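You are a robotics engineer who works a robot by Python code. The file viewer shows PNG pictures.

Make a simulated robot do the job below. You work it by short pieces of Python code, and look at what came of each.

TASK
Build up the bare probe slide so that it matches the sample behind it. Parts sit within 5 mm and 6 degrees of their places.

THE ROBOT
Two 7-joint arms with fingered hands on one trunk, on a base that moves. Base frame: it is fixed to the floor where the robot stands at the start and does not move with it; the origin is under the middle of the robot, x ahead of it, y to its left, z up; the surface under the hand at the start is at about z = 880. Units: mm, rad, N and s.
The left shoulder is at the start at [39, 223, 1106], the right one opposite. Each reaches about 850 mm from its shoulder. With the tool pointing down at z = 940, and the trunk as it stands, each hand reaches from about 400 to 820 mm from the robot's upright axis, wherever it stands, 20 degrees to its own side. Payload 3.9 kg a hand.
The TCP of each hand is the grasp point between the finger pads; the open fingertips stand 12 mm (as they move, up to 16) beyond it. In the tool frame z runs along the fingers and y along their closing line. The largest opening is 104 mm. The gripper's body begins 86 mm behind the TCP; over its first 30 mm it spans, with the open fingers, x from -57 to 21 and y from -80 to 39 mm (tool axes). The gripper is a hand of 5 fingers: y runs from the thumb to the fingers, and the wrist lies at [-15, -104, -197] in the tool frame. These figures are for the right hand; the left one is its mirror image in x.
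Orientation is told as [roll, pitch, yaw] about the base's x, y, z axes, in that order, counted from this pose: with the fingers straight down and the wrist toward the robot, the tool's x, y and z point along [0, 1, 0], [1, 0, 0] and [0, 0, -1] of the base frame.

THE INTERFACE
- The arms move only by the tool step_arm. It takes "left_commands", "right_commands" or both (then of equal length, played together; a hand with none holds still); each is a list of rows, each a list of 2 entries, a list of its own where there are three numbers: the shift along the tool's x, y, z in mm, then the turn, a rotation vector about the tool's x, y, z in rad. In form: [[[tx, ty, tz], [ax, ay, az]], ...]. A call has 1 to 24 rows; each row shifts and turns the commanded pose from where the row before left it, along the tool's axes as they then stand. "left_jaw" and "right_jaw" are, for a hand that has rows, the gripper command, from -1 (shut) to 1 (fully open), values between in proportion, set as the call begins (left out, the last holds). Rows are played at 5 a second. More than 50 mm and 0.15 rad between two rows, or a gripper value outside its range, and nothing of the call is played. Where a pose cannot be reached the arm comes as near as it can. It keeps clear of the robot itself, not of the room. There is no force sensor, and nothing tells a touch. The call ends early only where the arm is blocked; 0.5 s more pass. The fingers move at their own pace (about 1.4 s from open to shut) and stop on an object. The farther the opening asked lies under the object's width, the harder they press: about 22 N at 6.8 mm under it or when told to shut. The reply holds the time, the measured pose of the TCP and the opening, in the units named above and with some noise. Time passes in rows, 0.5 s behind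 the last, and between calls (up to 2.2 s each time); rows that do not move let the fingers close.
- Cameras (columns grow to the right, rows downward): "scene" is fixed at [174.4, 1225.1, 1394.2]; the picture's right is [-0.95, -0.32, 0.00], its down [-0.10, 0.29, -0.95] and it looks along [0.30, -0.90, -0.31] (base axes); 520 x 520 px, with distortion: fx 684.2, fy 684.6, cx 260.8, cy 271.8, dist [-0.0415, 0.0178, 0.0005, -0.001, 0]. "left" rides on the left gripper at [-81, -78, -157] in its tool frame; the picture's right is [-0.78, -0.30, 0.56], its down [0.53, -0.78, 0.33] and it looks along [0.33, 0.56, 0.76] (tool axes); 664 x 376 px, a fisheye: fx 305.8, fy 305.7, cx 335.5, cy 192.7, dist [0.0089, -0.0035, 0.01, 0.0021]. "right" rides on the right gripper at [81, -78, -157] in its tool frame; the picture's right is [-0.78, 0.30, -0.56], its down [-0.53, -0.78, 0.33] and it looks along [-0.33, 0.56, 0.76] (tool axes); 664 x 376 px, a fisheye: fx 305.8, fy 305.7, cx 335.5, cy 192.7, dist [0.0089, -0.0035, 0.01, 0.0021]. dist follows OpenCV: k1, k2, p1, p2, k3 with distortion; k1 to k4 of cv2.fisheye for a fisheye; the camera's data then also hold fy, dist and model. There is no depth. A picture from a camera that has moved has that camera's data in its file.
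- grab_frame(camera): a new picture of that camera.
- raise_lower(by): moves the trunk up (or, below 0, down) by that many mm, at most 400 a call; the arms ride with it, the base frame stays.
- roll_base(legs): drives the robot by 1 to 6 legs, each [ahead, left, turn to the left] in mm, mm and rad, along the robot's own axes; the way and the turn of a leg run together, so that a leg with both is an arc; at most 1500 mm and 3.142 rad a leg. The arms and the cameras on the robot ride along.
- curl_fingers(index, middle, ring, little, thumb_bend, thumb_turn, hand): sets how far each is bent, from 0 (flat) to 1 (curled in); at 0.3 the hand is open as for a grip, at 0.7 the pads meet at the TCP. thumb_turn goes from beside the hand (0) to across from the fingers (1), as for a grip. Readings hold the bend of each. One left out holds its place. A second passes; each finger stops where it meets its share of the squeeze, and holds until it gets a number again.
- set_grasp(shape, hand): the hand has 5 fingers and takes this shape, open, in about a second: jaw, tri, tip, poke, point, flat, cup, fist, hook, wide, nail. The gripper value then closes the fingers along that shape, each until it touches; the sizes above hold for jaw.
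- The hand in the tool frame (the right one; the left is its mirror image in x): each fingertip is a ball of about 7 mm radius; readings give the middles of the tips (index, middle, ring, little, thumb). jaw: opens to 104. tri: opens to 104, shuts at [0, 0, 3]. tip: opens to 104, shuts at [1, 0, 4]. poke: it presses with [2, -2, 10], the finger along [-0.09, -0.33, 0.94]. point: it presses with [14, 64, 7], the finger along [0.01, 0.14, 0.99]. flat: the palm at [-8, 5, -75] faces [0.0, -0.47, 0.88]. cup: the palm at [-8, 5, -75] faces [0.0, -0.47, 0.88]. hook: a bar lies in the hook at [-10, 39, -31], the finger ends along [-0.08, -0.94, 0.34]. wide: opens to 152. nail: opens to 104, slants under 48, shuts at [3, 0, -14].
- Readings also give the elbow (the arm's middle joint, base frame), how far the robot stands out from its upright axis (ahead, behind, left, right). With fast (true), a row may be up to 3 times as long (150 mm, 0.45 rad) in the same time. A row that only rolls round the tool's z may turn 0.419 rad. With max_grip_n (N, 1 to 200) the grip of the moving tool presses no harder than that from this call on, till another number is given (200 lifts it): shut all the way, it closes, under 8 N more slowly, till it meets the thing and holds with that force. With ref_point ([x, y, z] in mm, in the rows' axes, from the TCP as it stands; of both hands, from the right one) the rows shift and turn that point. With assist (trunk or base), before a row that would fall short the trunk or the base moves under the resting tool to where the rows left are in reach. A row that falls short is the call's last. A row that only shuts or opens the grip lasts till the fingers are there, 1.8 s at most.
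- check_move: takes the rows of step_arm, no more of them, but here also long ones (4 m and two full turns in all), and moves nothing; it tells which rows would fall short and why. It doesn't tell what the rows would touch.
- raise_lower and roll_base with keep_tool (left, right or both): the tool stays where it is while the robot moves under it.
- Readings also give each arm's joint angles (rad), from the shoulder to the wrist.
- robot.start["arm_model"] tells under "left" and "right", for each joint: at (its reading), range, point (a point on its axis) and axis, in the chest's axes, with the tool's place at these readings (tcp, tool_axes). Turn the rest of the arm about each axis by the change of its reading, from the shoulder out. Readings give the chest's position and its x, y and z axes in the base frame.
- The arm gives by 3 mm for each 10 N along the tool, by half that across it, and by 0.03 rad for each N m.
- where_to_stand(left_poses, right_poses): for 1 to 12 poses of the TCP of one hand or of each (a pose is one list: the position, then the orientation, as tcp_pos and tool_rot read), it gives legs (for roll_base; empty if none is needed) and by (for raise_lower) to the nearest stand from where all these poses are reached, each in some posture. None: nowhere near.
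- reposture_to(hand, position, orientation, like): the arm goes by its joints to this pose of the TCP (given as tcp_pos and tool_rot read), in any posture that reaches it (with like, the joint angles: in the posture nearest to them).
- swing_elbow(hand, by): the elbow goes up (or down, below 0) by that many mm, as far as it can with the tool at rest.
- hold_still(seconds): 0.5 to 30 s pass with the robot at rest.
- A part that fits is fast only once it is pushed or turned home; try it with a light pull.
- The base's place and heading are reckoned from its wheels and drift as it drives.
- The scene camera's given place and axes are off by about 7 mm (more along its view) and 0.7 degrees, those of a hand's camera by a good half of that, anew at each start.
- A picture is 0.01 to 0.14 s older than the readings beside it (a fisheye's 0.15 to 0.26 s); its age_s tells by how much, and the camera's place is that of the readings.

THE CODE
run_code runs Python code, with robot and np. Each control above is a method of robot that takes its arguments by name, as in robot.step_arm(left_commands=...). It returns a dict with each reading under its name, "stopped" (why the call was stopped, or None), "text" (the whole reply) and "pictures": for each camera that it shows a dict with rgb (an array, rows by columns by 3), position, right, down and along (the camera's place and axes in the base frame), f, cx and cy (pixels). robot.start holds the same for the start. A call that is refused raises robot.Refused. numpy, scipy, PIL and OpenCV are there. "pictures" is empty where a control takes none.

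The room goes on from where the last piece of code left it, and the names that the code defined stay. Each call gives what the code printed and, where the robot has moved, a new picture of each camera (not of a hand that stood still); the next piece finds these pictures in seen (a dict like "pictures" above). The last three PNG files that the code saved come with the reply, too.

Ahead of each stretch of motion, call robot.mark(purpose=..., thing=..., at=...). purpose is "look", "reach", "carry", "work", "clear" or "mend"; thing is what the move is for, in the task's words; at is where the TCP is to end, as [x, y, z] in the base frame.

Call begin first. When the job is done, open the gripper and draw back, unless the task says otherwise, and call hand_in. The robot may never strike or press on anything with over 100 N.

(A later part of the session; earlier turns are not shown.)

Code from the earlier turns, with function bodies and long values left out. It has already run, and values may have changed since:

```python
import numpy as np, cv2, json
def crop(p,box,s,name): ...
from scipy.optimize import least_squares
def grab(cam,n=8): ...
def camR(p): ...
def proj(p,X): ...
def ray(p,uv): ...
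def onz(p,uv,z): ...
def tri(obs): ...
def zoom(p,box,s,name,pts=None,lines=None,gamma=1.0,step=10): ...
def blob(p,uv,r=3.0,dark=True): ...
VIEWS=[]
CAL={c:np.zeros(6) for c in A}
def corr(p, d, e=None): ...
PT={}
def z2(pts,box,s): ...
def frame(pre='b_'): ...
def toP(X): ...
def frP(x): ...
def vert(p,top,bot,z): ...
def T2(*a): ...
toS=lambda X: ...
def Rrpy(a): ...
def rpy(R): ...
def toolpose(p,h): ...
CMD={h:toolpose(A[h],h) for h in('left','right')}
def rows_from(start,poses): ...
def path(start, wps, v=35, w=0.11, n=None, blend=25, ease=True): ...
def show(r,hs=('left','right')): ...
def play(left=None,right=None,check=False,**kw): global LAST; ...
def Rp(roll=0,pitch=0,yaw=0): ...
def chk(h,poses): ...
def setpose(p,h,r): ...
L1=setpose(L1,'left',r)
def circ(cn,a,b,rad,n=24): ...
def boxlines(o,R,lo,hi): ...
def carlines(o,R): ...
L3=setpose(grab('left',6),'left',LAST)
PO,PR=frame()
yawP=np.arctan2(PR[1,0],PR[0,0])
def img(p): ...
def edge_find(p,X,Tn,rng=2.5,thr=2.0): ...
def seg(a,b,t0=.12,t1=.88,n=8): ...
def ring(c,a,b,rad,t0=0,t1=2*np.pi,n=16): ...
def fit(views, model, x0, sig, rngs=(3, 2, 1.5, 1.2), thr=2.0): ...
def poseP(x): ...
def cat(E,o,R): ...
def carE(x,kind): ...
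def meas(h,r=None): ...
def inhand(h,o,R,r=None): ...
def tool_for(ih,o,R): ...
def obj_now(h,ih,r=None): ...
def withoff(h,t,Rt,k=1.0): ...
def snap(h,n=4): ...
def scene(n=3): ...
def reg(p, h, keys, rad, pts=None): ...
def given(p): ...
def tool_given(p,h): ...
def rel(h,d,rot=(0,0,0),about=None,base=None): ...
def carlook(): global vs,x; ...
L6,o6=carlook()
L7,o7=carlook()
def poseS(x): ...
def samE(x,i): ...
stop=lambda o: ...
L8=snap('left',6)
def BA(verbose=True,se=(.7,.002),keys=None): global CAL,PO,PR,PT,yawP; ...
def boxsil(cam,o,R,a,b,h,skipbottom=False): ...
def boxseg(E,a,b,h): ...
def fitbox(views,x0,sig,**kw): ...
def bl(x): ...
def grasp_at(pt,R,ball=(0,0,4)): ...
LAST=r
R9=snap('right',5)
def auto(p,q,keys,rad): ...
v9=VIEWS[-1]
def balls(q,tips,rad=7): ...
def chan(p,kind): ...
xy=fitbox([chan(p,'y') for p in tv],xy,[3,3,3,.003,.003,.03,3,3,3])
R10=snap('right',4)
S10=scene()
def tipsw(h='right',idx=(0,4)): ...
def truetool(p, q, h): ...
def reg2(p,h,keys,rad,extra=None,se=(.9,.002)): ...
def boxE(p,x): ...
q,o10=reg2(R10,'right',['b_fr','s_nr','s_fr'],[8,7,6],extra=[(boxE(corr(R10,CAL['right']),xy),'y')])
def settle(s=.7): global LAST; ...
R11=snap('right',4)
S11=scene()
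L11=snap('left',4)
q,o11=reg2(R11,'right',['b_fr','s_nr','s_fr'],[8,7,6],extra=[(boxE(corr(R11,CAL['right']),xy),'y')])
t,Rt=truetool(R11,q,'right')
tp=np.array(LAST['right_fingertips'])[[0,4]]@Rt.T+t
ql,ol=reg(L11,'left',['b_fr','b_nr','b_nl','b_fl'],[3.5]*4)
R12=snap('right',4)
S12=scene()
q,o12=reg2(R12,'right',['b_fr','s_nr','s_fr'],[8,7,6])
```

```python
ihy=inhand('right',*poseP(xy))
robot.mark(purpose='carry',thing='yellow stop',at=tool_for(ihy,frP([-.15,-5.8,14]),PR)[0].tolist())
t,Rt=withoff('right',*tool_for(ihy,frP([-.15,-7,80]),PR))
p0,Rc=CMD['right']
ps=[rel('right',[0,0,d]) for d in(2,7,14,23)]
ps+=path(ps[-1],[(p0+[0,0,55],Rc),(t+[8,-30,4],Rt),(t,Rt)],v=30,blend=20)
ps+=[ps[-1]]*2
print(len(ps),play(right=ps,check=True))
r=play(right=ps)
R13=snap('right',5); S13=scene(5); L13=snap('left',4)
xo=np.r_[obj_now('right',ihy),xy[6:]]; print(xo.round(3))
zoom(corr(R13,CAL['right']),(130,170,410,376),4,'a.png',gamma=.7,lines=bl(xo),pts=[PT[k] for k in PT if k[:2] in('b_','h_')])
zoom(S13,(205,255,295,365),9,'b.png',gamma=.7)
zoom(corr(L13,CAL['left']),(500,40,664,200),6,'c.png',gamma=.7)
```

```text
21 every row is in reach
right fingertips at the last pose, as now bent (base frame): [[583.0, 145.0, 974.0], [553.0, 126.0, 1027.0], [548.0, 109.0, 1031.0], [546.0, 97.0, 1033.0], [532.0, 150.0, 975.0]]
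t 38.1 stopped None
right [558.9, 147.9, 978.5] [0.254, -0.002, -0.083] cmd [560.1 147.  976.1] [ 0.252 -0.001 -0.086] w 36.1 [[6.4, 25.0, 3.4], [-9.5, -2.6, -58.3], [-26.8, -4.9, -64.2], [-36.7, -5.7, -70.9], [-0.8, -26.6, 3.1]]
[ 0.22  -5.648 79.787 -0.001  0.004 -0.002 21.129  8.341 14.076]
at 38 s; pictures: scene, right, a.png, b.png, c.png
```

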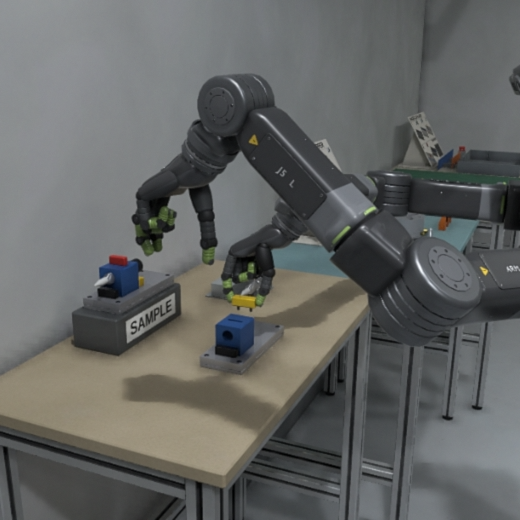

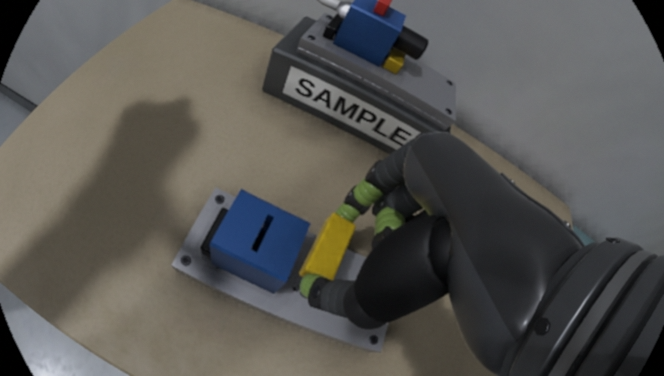

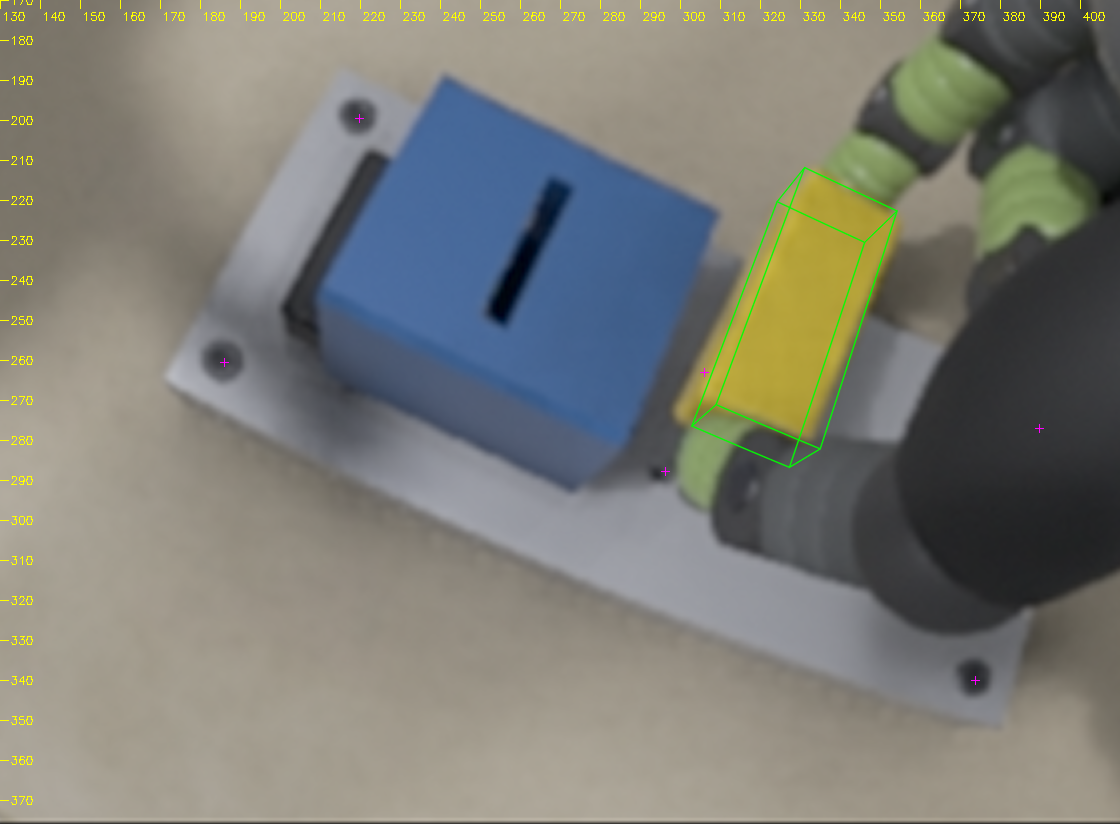

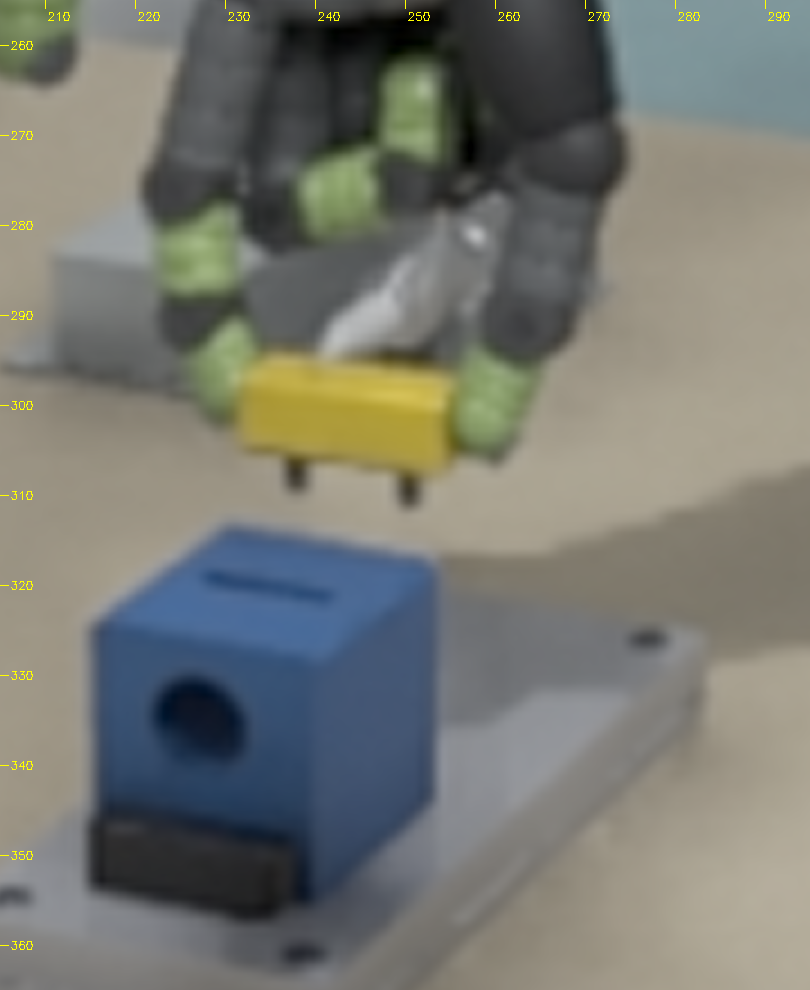

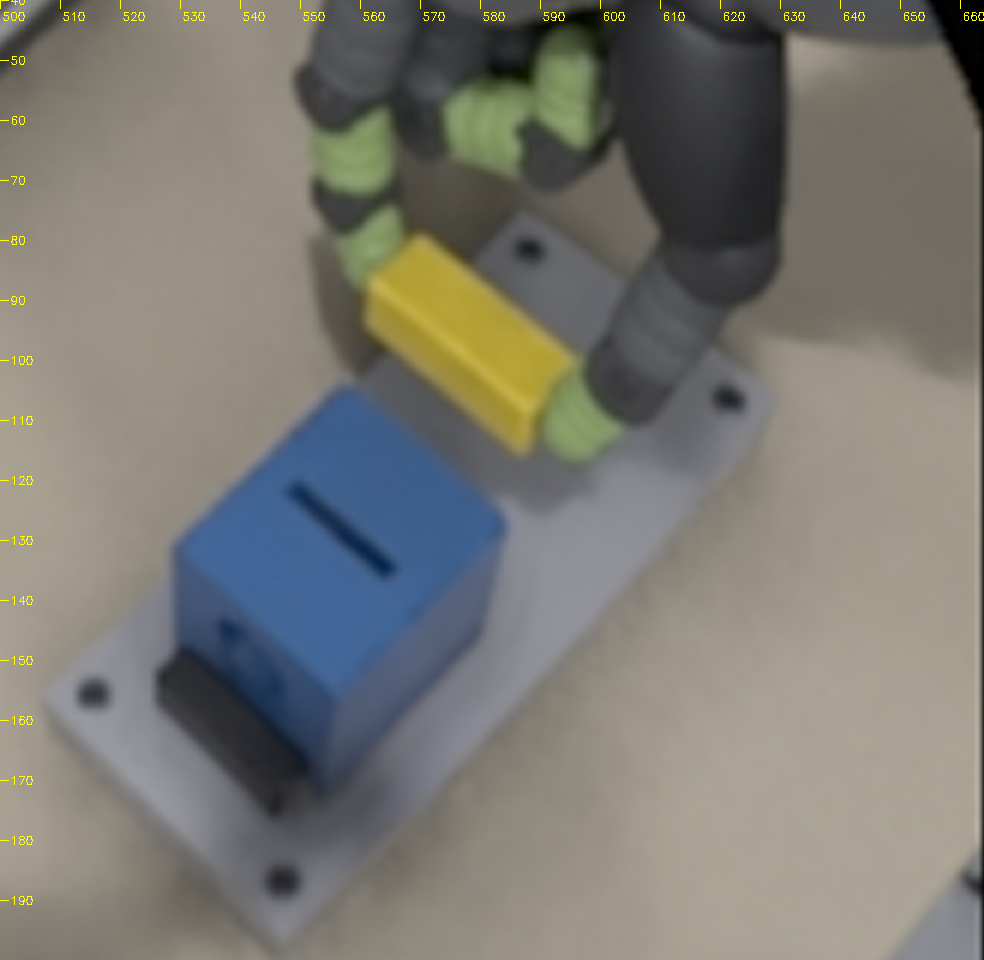

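```python
q=corr(R13,CAL['right'])
o13=auto(R13,q,['b_fl','b_nl','b_nr'],[6.5,6.5,6]); o13.update(auto(R13,q,['s_nl','s_nr','s_fr'],[4.5,4.5,4]))
ql,ol=reg(L13,'left',['b_fr','b_nr','b_nl','b_fl'],[3.5]*4)
print({k:(o13[k]-proj(q,PT[k])[0]).round(1) for k in o13})
zoom(q,(280,0,480,140),5,'c.png',gamma=.7,pts=[PT[k] for k in PT if k[0]=='s'])
del o13['s_nr']
VIEWS.append(dict(cam='right',p=R13,obs=o13)); v13=VIEWS[-1]; VIEWS.append(dict(cam='left',p=L13,obs=ol)); vl13=VIEWS[-1]
for v in VIEWS: v['sig']=(.5,.0012)
for v in VIEWS:
    if any(v['p'] is p for p in (L1,L3,L6,L7,L8,R9)): v['sig']=(1.5,.003)
def BA(verbose=True,keys=None):
    global CAL,PT,PO,PR,yawP
    cnt={}
    for v in VIEWS:
        for k in v['obs']: cnt[k]=cnt.get(k,0)+1
    names=sorted(k for k in cnt if cnt[k]>1)
    for k in names:
        if k not in PT: PT[k]=tri([(corr(v['p'],CAL[v['cam']]),v['obs'][k]) for v in VIEWS if k in v['obs']])[0]
    cams=['scene','left','right']; nv=len(VIEWS)
    x0=np.concatenate([np.concatenate([CAL[c] for c in cams]),np.concatenate([v.get('e',np.zeros(6)) for v in VIEWS]),np.concatenate([PT[k] for k in names])])
    def res(x,out=False):
        C={c:x[6*i:6*i+6] for i,c in enumerate(cams)}; E=x[18:18+6*nv].reshape(-1,6); X=dict(zip(names,x[18+6*nv:].reshape(-1,3)))
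        r=[C['scene']/np.array([5,5,9,.008,.008,.008])]+[C[c]/np.array([3,3,3,.005,.005,.005]) for c in cams[1:]]
        o=[]
        for v,e in zip(VIEWS,E):
            se=v.get('sig',(.5,.0012))
            r.append(e/(np.array([.01]*3+[1e-5]*3) if v['cam']=='scene' else np.array([se[0]]*3+[se[1]]*3)))
            ks=[k for k in v['obs'] if k in X]
            d=proj(corr(v['p'],C[v['cam']],e),[X[k] for k in ks])-np.array([v['obs'][k] for k in ks])
            sg=np.array([.15 if k[:2] in('b_','h_') else .25 if k[:2]=='s_' else .6 for k in ks])
            r.append((d/sg[:,None]).ravel()); o.append(dict(zip(ks,d.round(1).tolist())))
        for grp in (('b_','h_'),('s_',)):
            z=np.array([X[k][2] for k in names if k[:2] in grp]); r.append((z-z.mean())/.2)
        r.append([(np.mean([X['c_%d'%i][2] for i in(1,2,3,4)])-50.6-880)/1.5])
        if out: return C,E,X,o
        return np.concatenate(r)
    s=least_squares(res,x0,x_scale='jac',loss='soft_l1',f_scale=2.0,max_nfev=25)
    C,E,X,o=res(s.x,True); CAL=C; PT.update(X)
    for v,e in zip(VIEWS,E): v['e']=e; v['q']=corr(v['p'],CAL[v['cam']],e)
    sd=np.sqrt(np.diag(np.linalg.inv(s.jac.T@s.jac)))
    PO,PR=frame(); yawP=np.arctan2(PR[1,0],PR[0,0])
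    print('cost',s.cost,'PO',PO.round(1),round(yawP,4))
    if verbose:
        for i,c in enumerate(cams): print(c,C[c][:3].round(1),C[c][3:].round(4),'sd',sd[6*i:6*i+3].round(1),sd[6*i+3:6*i+6].round(4))
        for i,k in enumerate(names):
            if keys is None or k in keys: print(k,X[k].round(1),toP(X[k]).round(1),[oo[k] for oo in o if k in oo][-6:])
BA(keys=['b_nr','b_fr','b_nl','b_fl','h_f','h_n','ptip','red','yel']); print(v13['e'].round(3))
def resc(p): 
    p=dict(p); p.update({k:VIEWS[0]['q'][k] for k in('position','right','down','along')}); return p
S13=resc(S13)
vs=[v13['q'],vl13['q'],S13]; vy=[chan(p,'y') for p in vs]
xo=np.r_[obj_now('right',ihy),xy[6:]]; xo[5]=-.08
xo=fitbox(vy,xo,[3,3,3,.1,.1,.1,.3,.3,.3],rngs=(3,2.5,2,1.5,1.5),thr=4); print(xo.round(3))
def pins(x,l=10.5):
    o,R=poseP(x); return [np.array([o+R@[s*11.85,0,-x[8]],o+R@[s*11.85,0,-x[8]-l]]) for s in(-1,1)]
zoom(vs[0],(280,190,380,305),8,'a.png',gamma=.7,lines=bl(xo),pts=[PT['h_n']])
zoom(S13,(220,285,270,320),18,'b.png',gamma=.7,lines=bl(xo)+pins(xo))
```

```text
left reg [[-0.2, -0.1], [-0.3, -0.1], [-0.0, -0.0], [0.0, 0.0]] [-0.161  0.004 -0.096  0.001  0.     0.001]
{'b_fl': array([-0.4, -0.6]), 'b_nl': array([-0. , -0.8]), 'b_nr': array([-0.3, -1.3]), 's_nl': array([-0.2, -0.6]), 's_nr': array([-0.4, -0.5]), 's_fr': array([-0.3, -0.2])}
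cost 31.261803429367667 PO [557.2 156.2 902.3] -0.0862
scene [ 8.8  0.  -6.2] [ 0.0055 -0.0029 -0.0075] sd [2.9 2.6 2.8] [0.0019 0.0021 0.0024]
left [0.5 0.5 2.4] [-0.0032  0.0021  0.0032] sd [1.3 1.5 1.8] [0.0019 0.0019 0.0016]
right [-2.  2.  1.] [-0.0012  0.0036  0.0088] sd [1.3 1.5 1.8] [0.0018 0.0016 0.0016]
b_fl [595.1 238.3 902.3] [30.7 85.1  0. ] [[0.1, 0.1], [-0.0, 0.2], [0.0, -0.1], [-0.0, -0.0], [0.1, -0.0], [-0.1, 0.0]]
b_fr [580.6  68.8 902.4] [ 30.9 -85.    0.1] [[0.0, -0.0], [0.0, -0.0], [-0.0, -0.0], [-0.0, -0.0], [0.0, 0.0], [-0.0, 0.0]]
b_nl [533.9 243.5 902.2] [-30.7  85.   -0. ] [[0.0, -0.0], [-0.0, 0.0], [0.0, 0.1], [0.1, 0.0], [0.0, -0.0], [-0.0, -0.0]]
b_nr [519.1  74.1 902.2] [-30.9 -85.1  -0.1] [[-0.0, -0.2], [-0.0, 0.0], [-0.1, -0.0], [-0.1, -0.1], [-0.0, 0.1], [0.1, -0.0]]
h_f [568.3 149.2 902.3] [11.7 -6.  -0. ] [[0.2, -0.2], [0.0, 0.0], [-0.1, 0.1]]
h_n [544.8 151.3 902.2] [-11.9  -5.9  -0.1] [[0.1, -0.1], [-0.1, -0.1], [-0.0, 0.0]]
ptip [638.9 -50.7 908.5] [  99.2 -199.     6.2] [[0.2, -0.2], [-0.1, 1.2], [0.3, -0.0], [0.1, -0.2], [0.1, -0.2]]
red [ 687.2 -169.2  932.4] [ 157.6 -313.    30.1] [[0.0, 0.2], [0.1, 0.1], [0.2, -0.3]]
yel [ 693.  -110.2  931.6] [ 158.2 -253.7   29.3] [[0.2, 0.3], [-0.0, 0.2], [0.3, -0.3]]
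[ 0.197  0.289  0.059 -0.001  0.001 -0.   ]
n 77 of 84 rms 0.47 sd [0.195 0.16  0.253 0.02  0.019 0.007 0.145 0.107 0.293]
[ 1.61  -5.848 79.466  0.055  0.029 -0.1   19.387  8.491 14.363]
at 38 s; pictures: c.png, a.png, b.png
```

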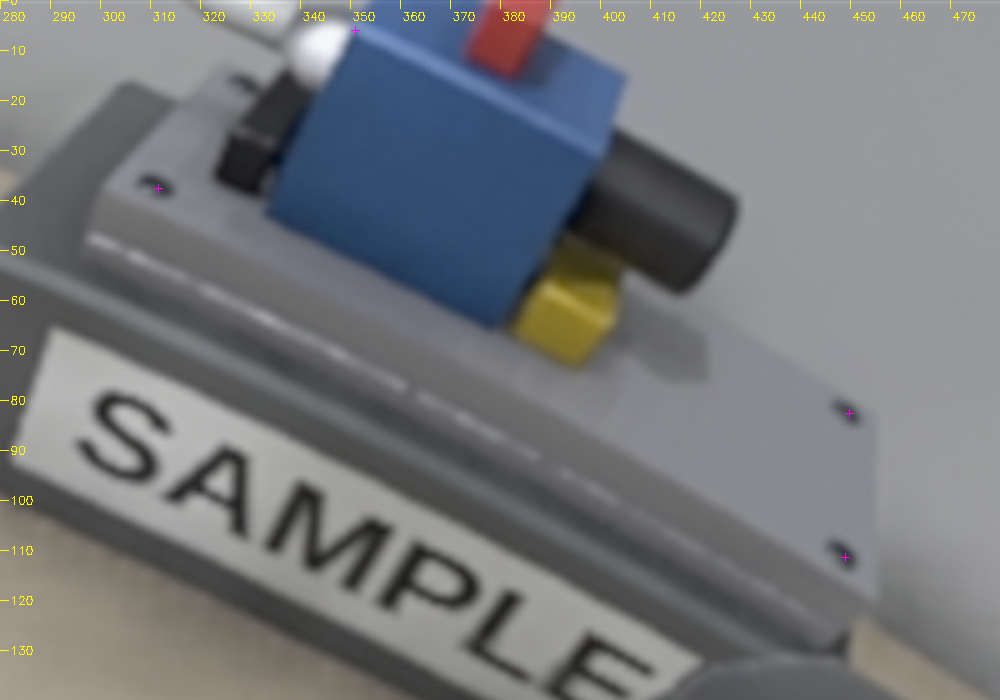

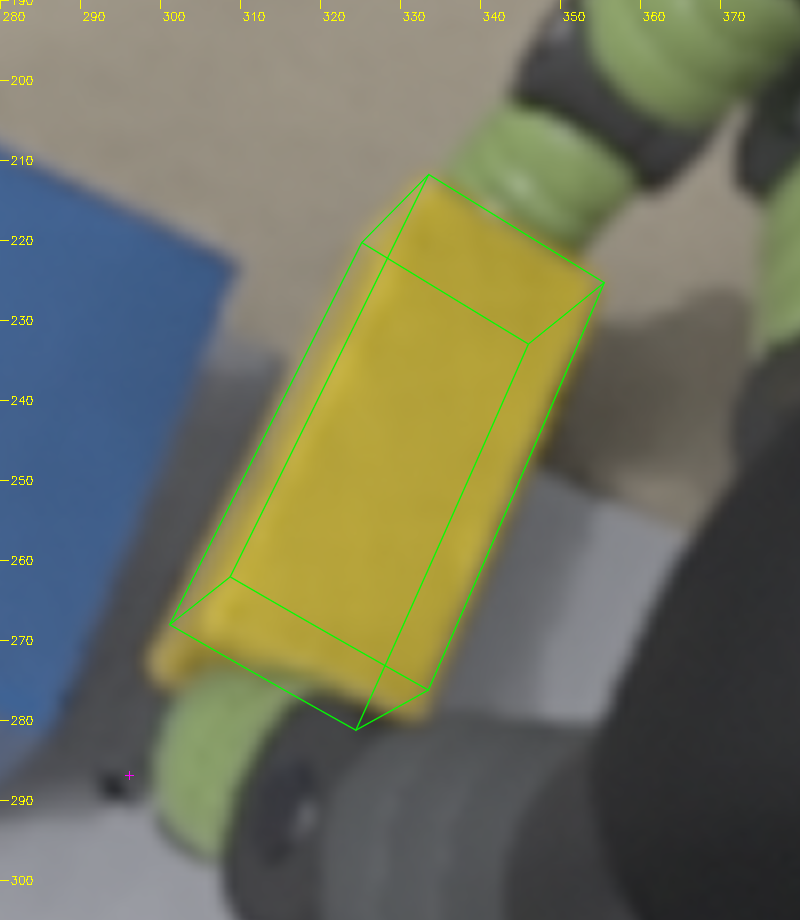

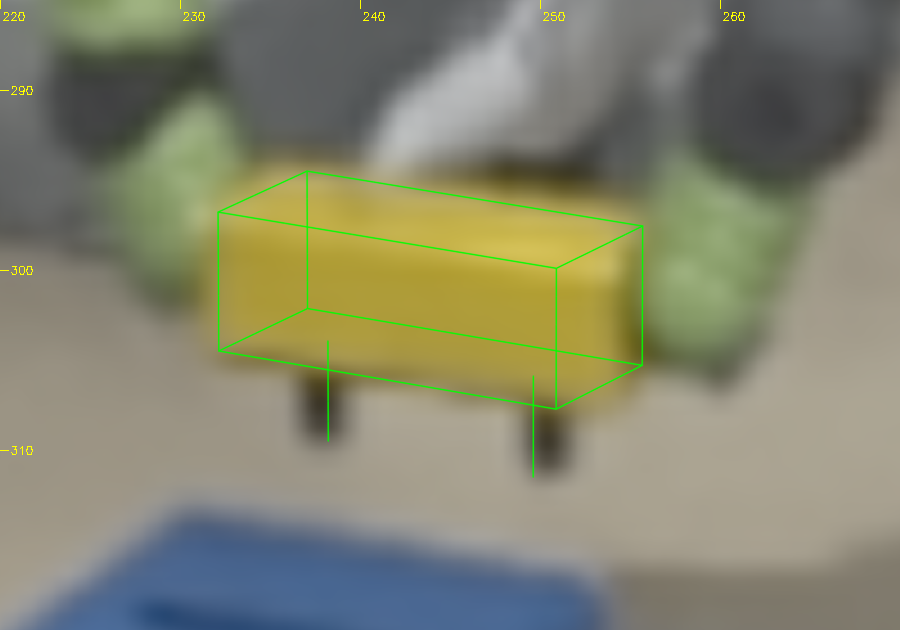

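```python
g=img(S13).mean(2)
print(g[304:314,234:255].round(0).astype(int))
def cen(row,x0,x1):
    w=g[row,x0:x1+1]; bg=np.linspace(w[0],w[-1],len(w)); d=np.clip(bg-w,0,None); return (d*np.arange(x0,x1+1)).sum()/d.sum(),d.sum()/bg.mean()
print([np.round(cen(r_,234,242),2) for r_ in(307,308,309,310)],[np.round(cen(r_,246,254),2) for r_ in(309,310,311,312)])
zoom(vs[1],(545,65,615,130),14,'a.png',gamma=.8,lines=bl(xo))
qq=[v for v in VIEWS if v['p'] is L7][0]['q']
hc=lambda:[circ(frP([s*11.85,-5.9,0]),PR[:,0],PR[:,1],2.7) for s in(-1,1)]
zoom(qq,(385,200,445,260),15,'b.png',gamma=.6,lines=hc())
zoom(VIEWS[1]['q'],(455,232,490,267),24,'c.png',gamma=.8,lines=hc())
```

```text
[[100 100 100 100 102 104 103 103 100 100 101 101 101 101 102 102 103 103 104 104  90]
 [ 78  77  82  84  91  97 100  98  96  98  99 100 100 101 101 102 102 103 103 105  96]
 [109 109  94  54  45  59  78  81  84  88  93  95  95  97  97  98 100 101 102 104  99]
 [118 119 106  50  29  65 111 125 125 120 116 102  92  93  91  82  77  86  97 104 105]
 [117 118 108  55  33  70 119 133 133 132 131 129 127 129 125  87  47  56  87 108 116]
 [117 118 112  72  51  80 120 130 131 131 132 133 132 133 131  90  37  45  96 126 131]
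 [116 117 117 104  97 108 123 128 129 129 130 130 130 132 130  94  41  48 100 130 133]
 [116 116 117 117 117 120 124 125 126 128 127 129 131 131 131 111  68  73 112 131 132]
 [118 118 117 118 119 120 122 124 124 126 127 128 130 130 130 125 115 120 129 130 129]
 [111 115 116 117 118 120 123 124 125 127 128 126 128 128 128 127 125 127 128 128 128]]
[array([237.92,   2.03]), array([237.92,   1.93]), array([237.95,   1.51]), array([237.96,   0.51])] [array([250.49,   2.  ]), array([250.47,   1.88]), array([250.49,   1.24]), array([250.23,   0.23])]
at 38 s; pictures: a.png, b.png, c.png
```

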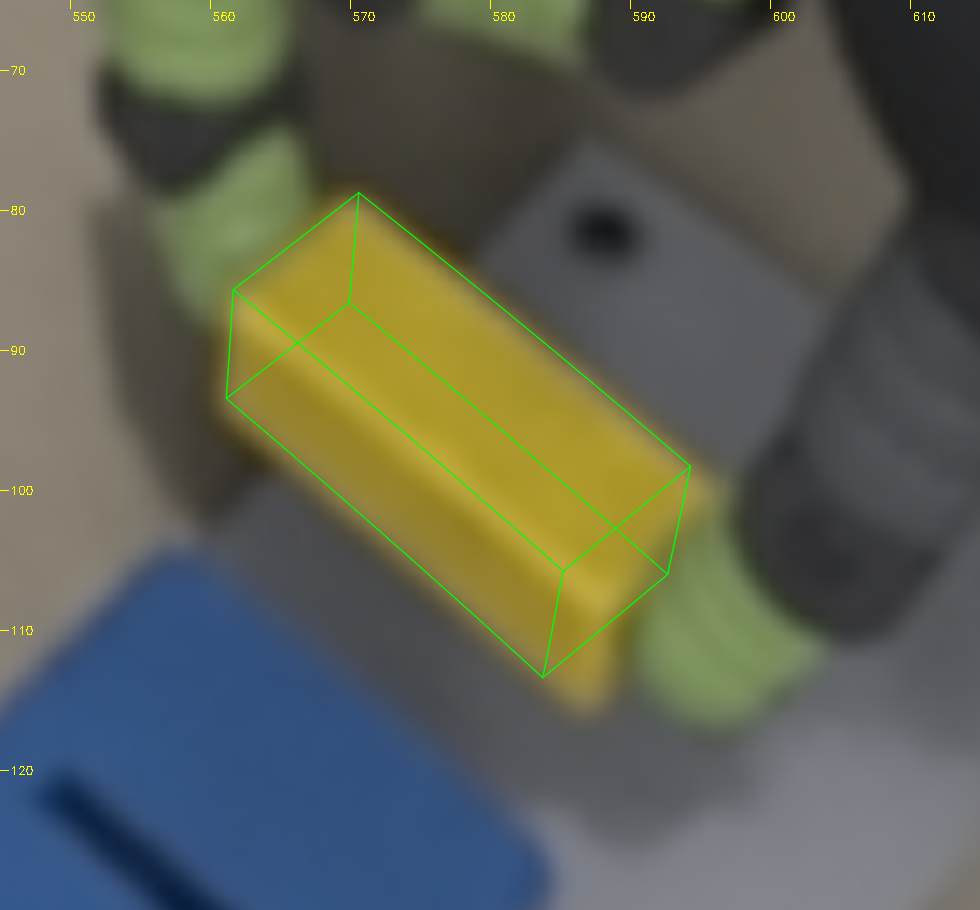

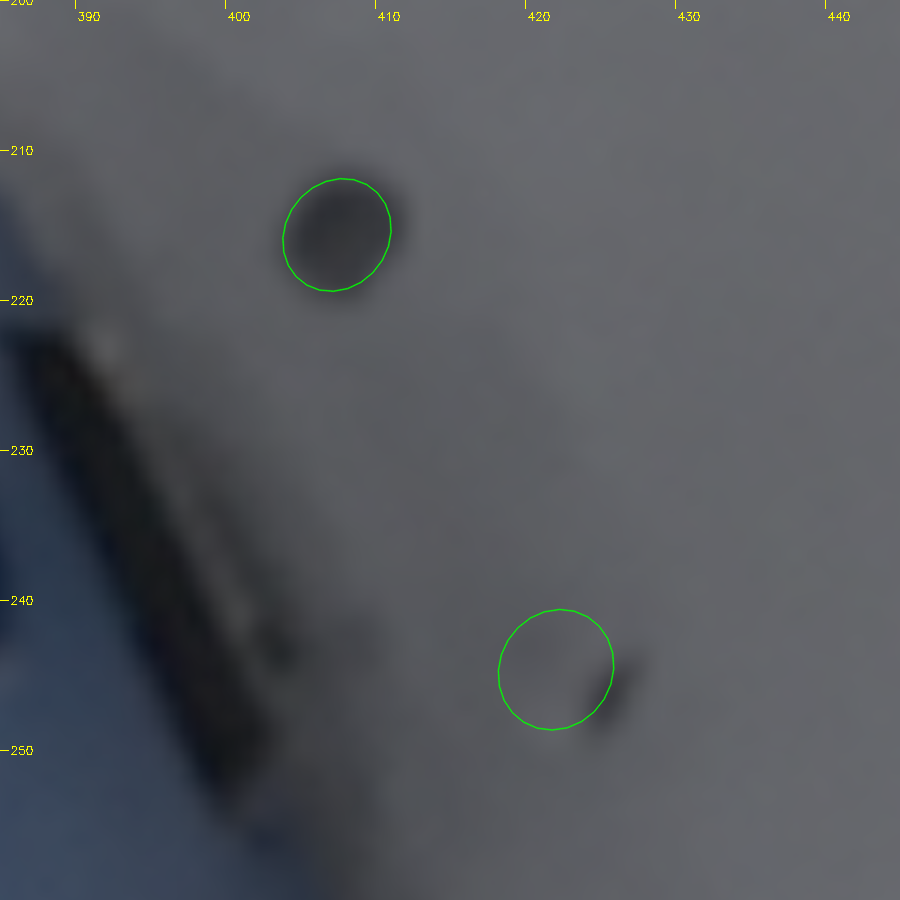

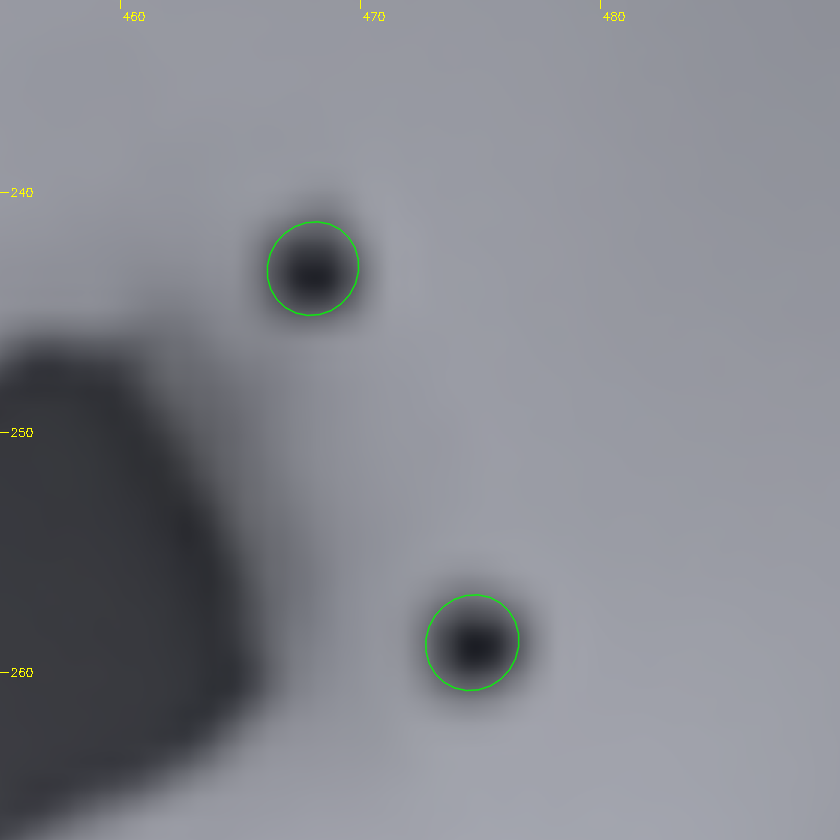

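```python
r=play(right=[CMD['right']]*3,right_jaw=-1,max_grip_n=8)
def ylook(x0,keys=('b_fl','b_nl','b_nr'),rad=(6.5,6.5,6),n=4):
    global vs,Rn,Ln,Sn
    Rn=snap('right',n); Ln=snap('left',3); Sn=scene(3)
    qr,_=reg2(Rn,'right',list(keys),list(rad)); ql,_=reg2(Ln,'left',['b_nr','b_nl','b_fl'],[3.5]*3)
    vs=[qr,ql,Sn]
    zoom(qr,(270,190,380,305),8,'a.png',gamma=.7,lines=bl(x0))
    zoom(Sn,(220,285,270,320),18,'b.png',gamma=.7,lines=bl(x0)+pins(x0))
xo=np.r_[obj_now('right',ihy),xy[6:]]
ylook(xo)
g=img(Sn).mean(2); print([np.round(cen(r_,234,242),2) for r_ in(307,308,309,310)],[np.round(cen(r_,246,254),2) for r_ in(309,310,311,312)])
```

```text
t 39.2 stopped None
right [559.0, 147.8, 978.5] [0.254, -0.002, -0.083] cmd [560.1 147.  976.1] [ 0.252 -0.001 -0.086] w 35.7 [[-0.6, 24.9, 4.0], [-9.5, -2.6, -58.3], [-26.8, -4.9, -64.2], [-36.7, -5.7, -70.9], [2.2, -29.0, 2.4]]
right reg [[-0.6, -0.1], [-0.5, -0.3], [-0.5, -0.5]] -> [[-0.0, 0.1], [-0.0, -0.0], [0.0, -0.1]] [ 0.406  0.2   -0.19  -0.     0.001  0.001]
left reg [[0.0, 0.4], [0.2, 0.4], [0.3, 0.4]] -> [[-0.1, -0.0], [-0.0, 0.0], [0.1, 0.0]] [-0.398 -0.231 -0.162  0.001 -0.     0.   ]
[array([239.01,   2.24]), array([238.98,   2.19]), array([238.96,   1.47]), array([238.5 ,   0.47])] [array([250.88,   2.  ]), array([250.84,   1.81]), array([250.76,   1.2 ]), array([250.52,   0.24])]
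at 39 s; pictures: scene, a.png, b.png
```

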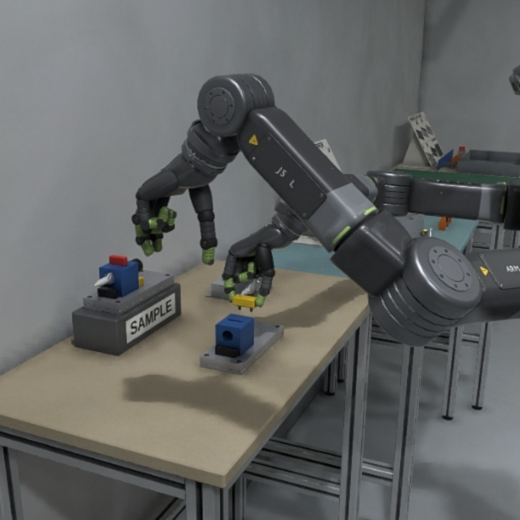

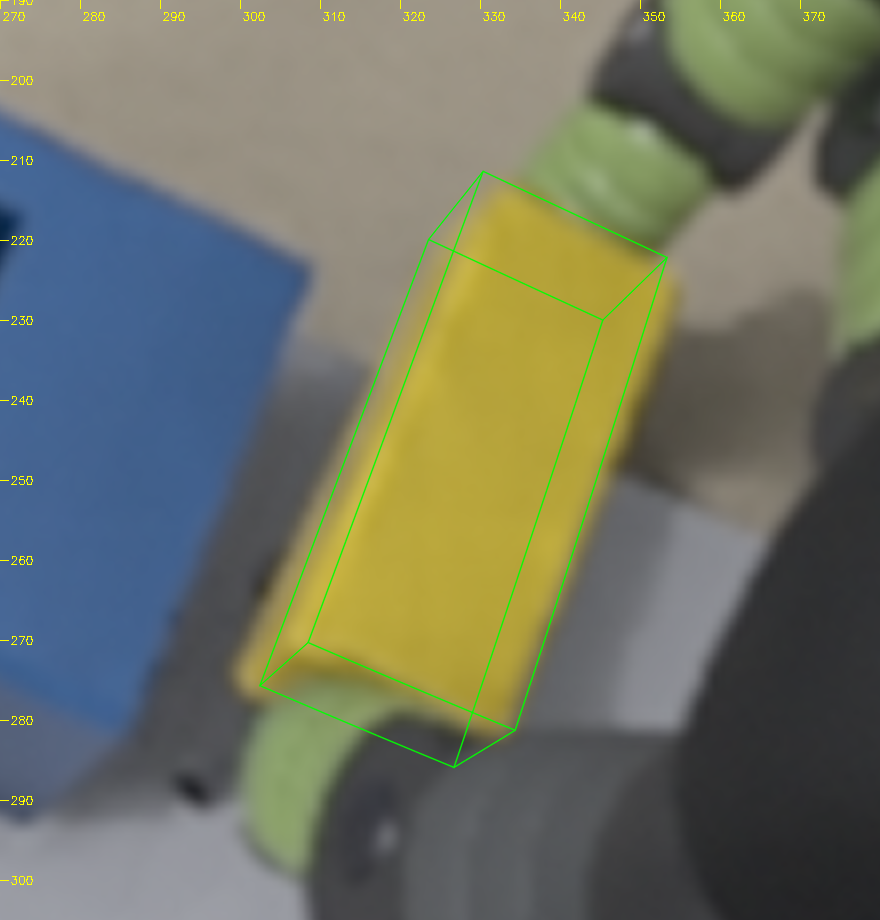

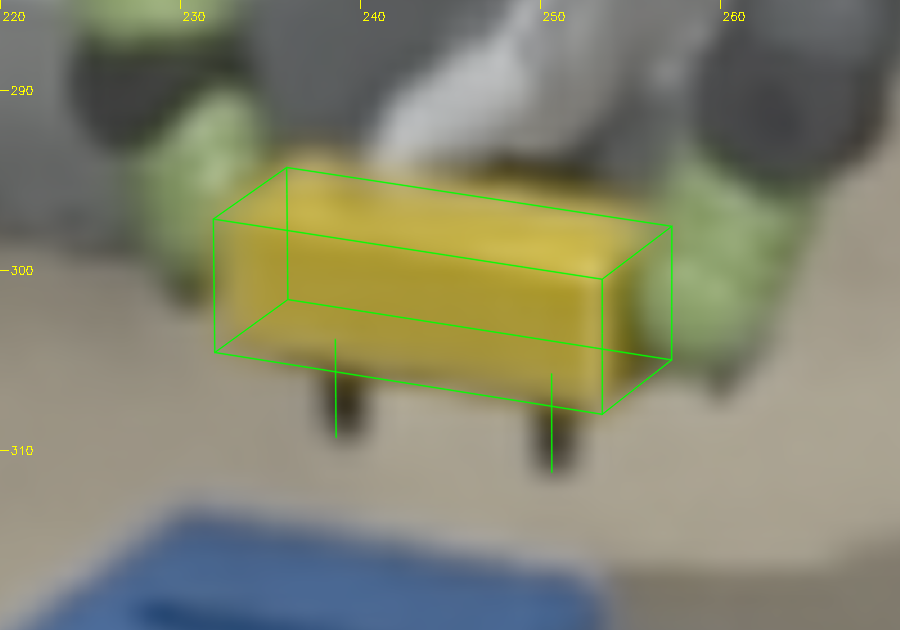

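```python
def yE(x,i):
    a,b,h=x[6:9]
    if i==0: return [seg((-a,-b,0),(a,-b,0),.1,.9,10),seg((-a,b,-h),(a,b,-h),.1,.8,10),seg((a,-b,0),(a,b,0),.25,.75,4)]
    if i==1: return [seg((-a,-b,0),(a,-b,0),.1,.9,8),seg((-a,b,-h),(a,b,-h),.1,.9,8),seg((a,b,0),(a,b,-h),.4,.8,2)]
    return [seg((-a,-b,0),(a,-b,0),.1,.9,6),seg((-a,b,-h),(a,b,-h),.1,.9,6)]
def yfit(x0,use=(0,1,2),sig=(3,3,3,.1,.1,.1,.2,.4,.4)):
    V=[chan(vs[i],'y') for i in use]
    return fit(V,lambda x,i:cat(yE(x,use[i]),*poseP(x)),x0,sig,rngs=(3,2.5,2,1.5,1.5),thr=4)
xo[5]=-.06
x1=yfit(xo); print(x1.round(3))
Rprev=Rn
settle(.5); ylook(x1)
x2=yfit(x1); print(x2.round(3))
g=img(Sn).mean(2); print([np.round(cen(r_,235,243),2) for r_ in(307,308,309,310)],[np.round(cen(r_,247,255),2) for r_ in(309,310,311,312)],proj(Sn,[p[1] for p in pins(x2)]))
zoom(vs[0],(270,190,380,305),8,'a.png',gamma=.7,lines=bl(x2)); zoom(Sn,(220,285,270,320),18,'b.png',gamma=.7,lines=bl(x2)+pins(x2)); zoom(vs[1],(545,65,615,130),12,'c.png',gamma=.8,lines=bl(x2))
```

```text
n 51 of 54 rms 0.21 sd [0.351 0.197 0.252 0.025 0.018 0.007 0.2   0.153 0.345]
[-0.472 -5.878 80.11   0.021  0.037 -0.08  21.126  8.655 14.217]
t 39.7 stopped None
right [559.0, 147.8, 978.5] [0.254, -0.002, -0.083] cmd [560.1 147.  976.1] [ 0.252 -0.001 -0.086] w 36.9 [[-0.6, 24.9, 4.0], [-9.5, -2.6, -58.3], [-26.8, -4.9, -64.2], [-36.7, -5.7, -70.9], [1.2, -29.0, 3.7]]
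right reg [[-0.6, -0.2], [-0.6, -0.3], [-0.5, -0.4]] -> [[-0.0, 0.1], [-0.1, -0.0], [0.0, -0.1]] [ 0.4    0.234 -0.056 -0.     0.001  0.001]
left reg [[0.0, 0.4], [0.2, 0.4], [0.3, 0.4]] -> [[-0.1, -0.0], [-0.0, 0.0], [0.1, 0.0]] [-0.343 -0.237 -0.135  0.001 -0.     0.   ]
n 54 of 54 rms 0.19 sd [0.333 0.191 0.236 0.024 0.017 0.007 0.2   0.145 0.322]
[-1.253 -6.356 80.197  0.012  0.019 -0.051 21.122  8.66  14.256]
[array([239.35,   2.13]), array([239.32,   2.02]), array([239.3,   1.3]), array([239.22,   0.36])] [array([251.29,   2.07]), array([251.24,   1.83]), array([251.23,   1.19]), array([250.89,   0.23])] [[251.49250899 310.98302423]
 [239.78181231 309.035436  ]]
at 40 s; pictures: scene, a.png, b.png, c.png
```

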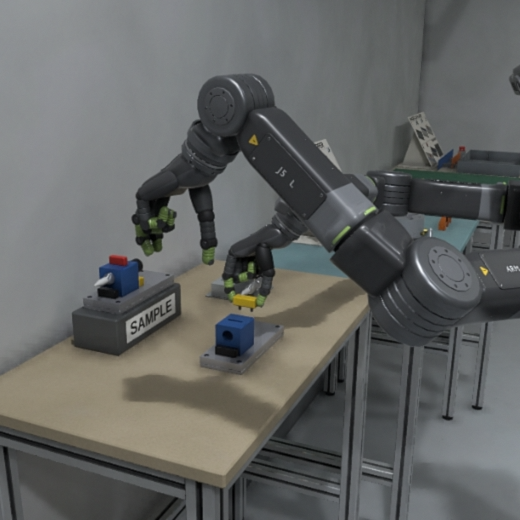

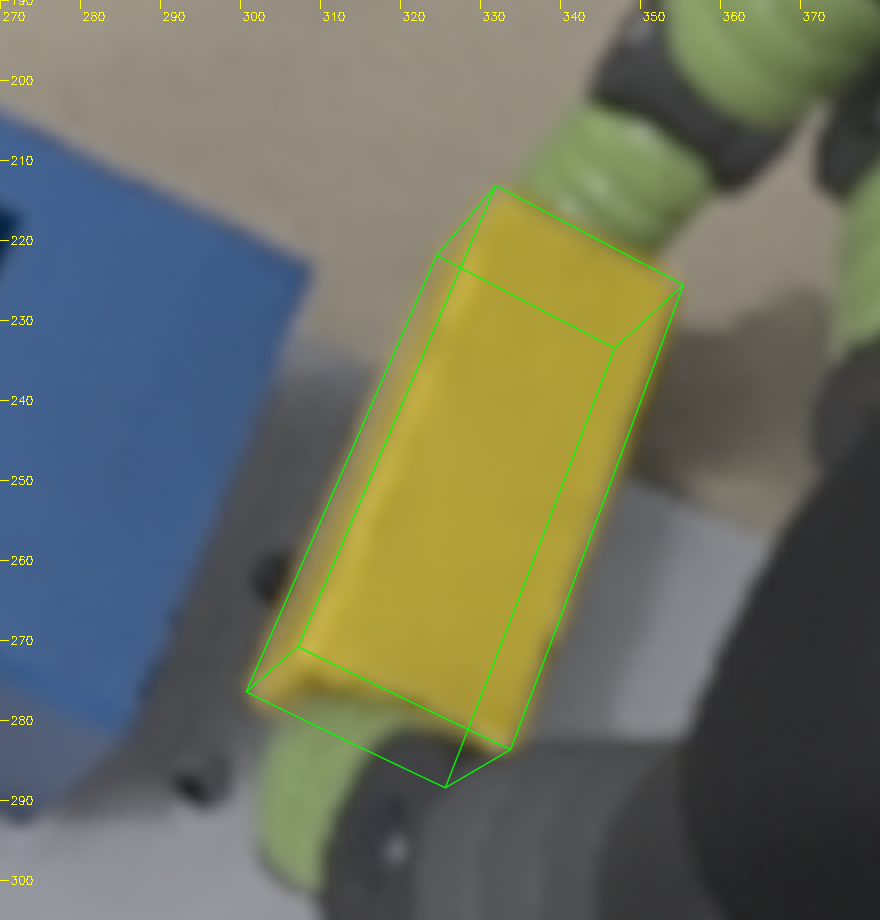

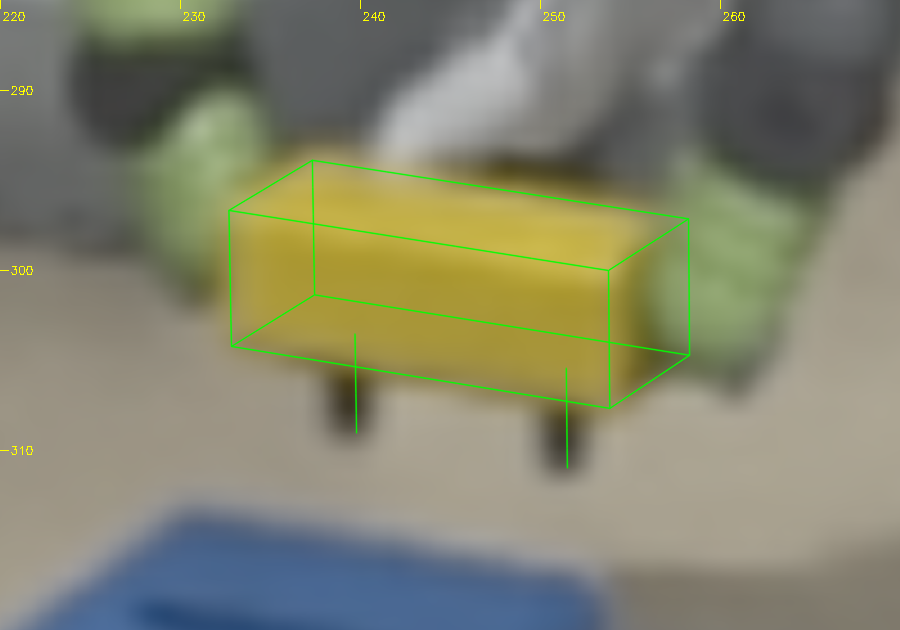

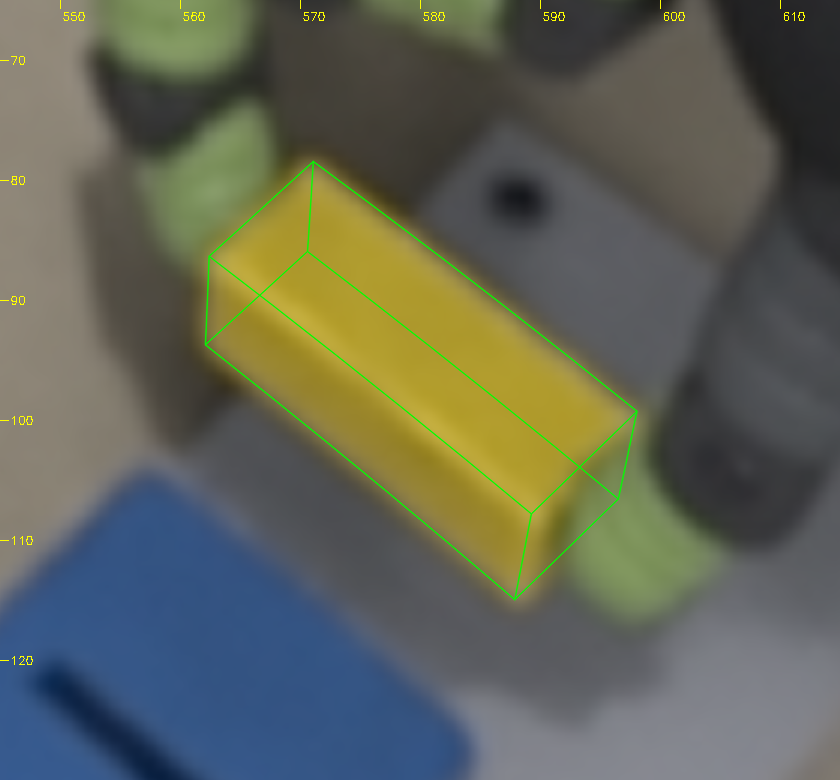

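```python
x2[0]+=.3
ihy=inhand('right',*poseP(np.r_[x2[:3],0.005,0.01,x2[5]]))
HY=np.array([-.1,-5.95])
t,Rt=withoff('right',*tool_for(ihy,frP([*HY,28.8]),PR))
ps=path(CMD['right'],[(t+[0,0,12],Rt),(t,Rt)],v=10,blend=6); ps+=[ps[-1]]*3
r=play(right=ps)
xo=np.r_[obj_now('right',ihy),x2[6:]]; print(xo.round(3))
ylook(xo,rad=(7.5,7.5,7))
x3=yfit(xo,use=(0,),sig=(2,2,.3,.01,.01,.05,.01,.01,.01)); print(x3.round(3))
zoom(vs[0],(250,190,380,320),7,'a.png',gamma=.7,lines=bl(x3)+hc()); zoom(Sn,(210,300,280,360),13,'b.png',gamma=.7,lines=bl(x3)); zoom(vs[1],(545,65,625,140),11,'c.png',gamma=.8,lines=bl(x3))
```

```text
t 41.8 stopped None
right [560.4, 148.6, 926.6] [0.246, -0.014, -0.036] cmd [561.1 147.5 924.8] [ 0.247 -0.01  -0.034] w 36.2 [[-0.2, 25.2, 4.5], [-9.5, -2.6, -58.3], [-26.8, -4.9, -64.2], [-36.7, -5.7, -70.9], [-0.7, -28.2, 3.4]]
[ 0.241 -5.575 28.24  -0.003 -0.002 -0.004 21.122  8.66  14.256]
right reg [[-2.9, -0.2], [-2.9, -0.4], [-3.0, 0.4]] -> [[-0.1, -0.0], [0.1, -0.0], [-0.0, 0.1]] [ 1.965  0.065  0.197  0.     0.001 -0.001]
left reg [[-3.8, -2.5], [0.0, 0.1], [0.2, 0.2]] -> [[-2.3, -0.6], [-0.0, 0.6], [0.6, 0.0]] [-0.257 -0.516 -0.092  0.009 -0.     0.015]
n 13 of 24 rms 0.27 sd [0.275 0.159 0.299 0.01  0.01  0.01  0.01  0.01  0.01 ]
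[ 1.092 -3.97  28.247 -0.004 -0.003 -0.016 21.122  8.66  14.256]
at 42 s; pictures: scene, right, a.png, b.png, c.png
```

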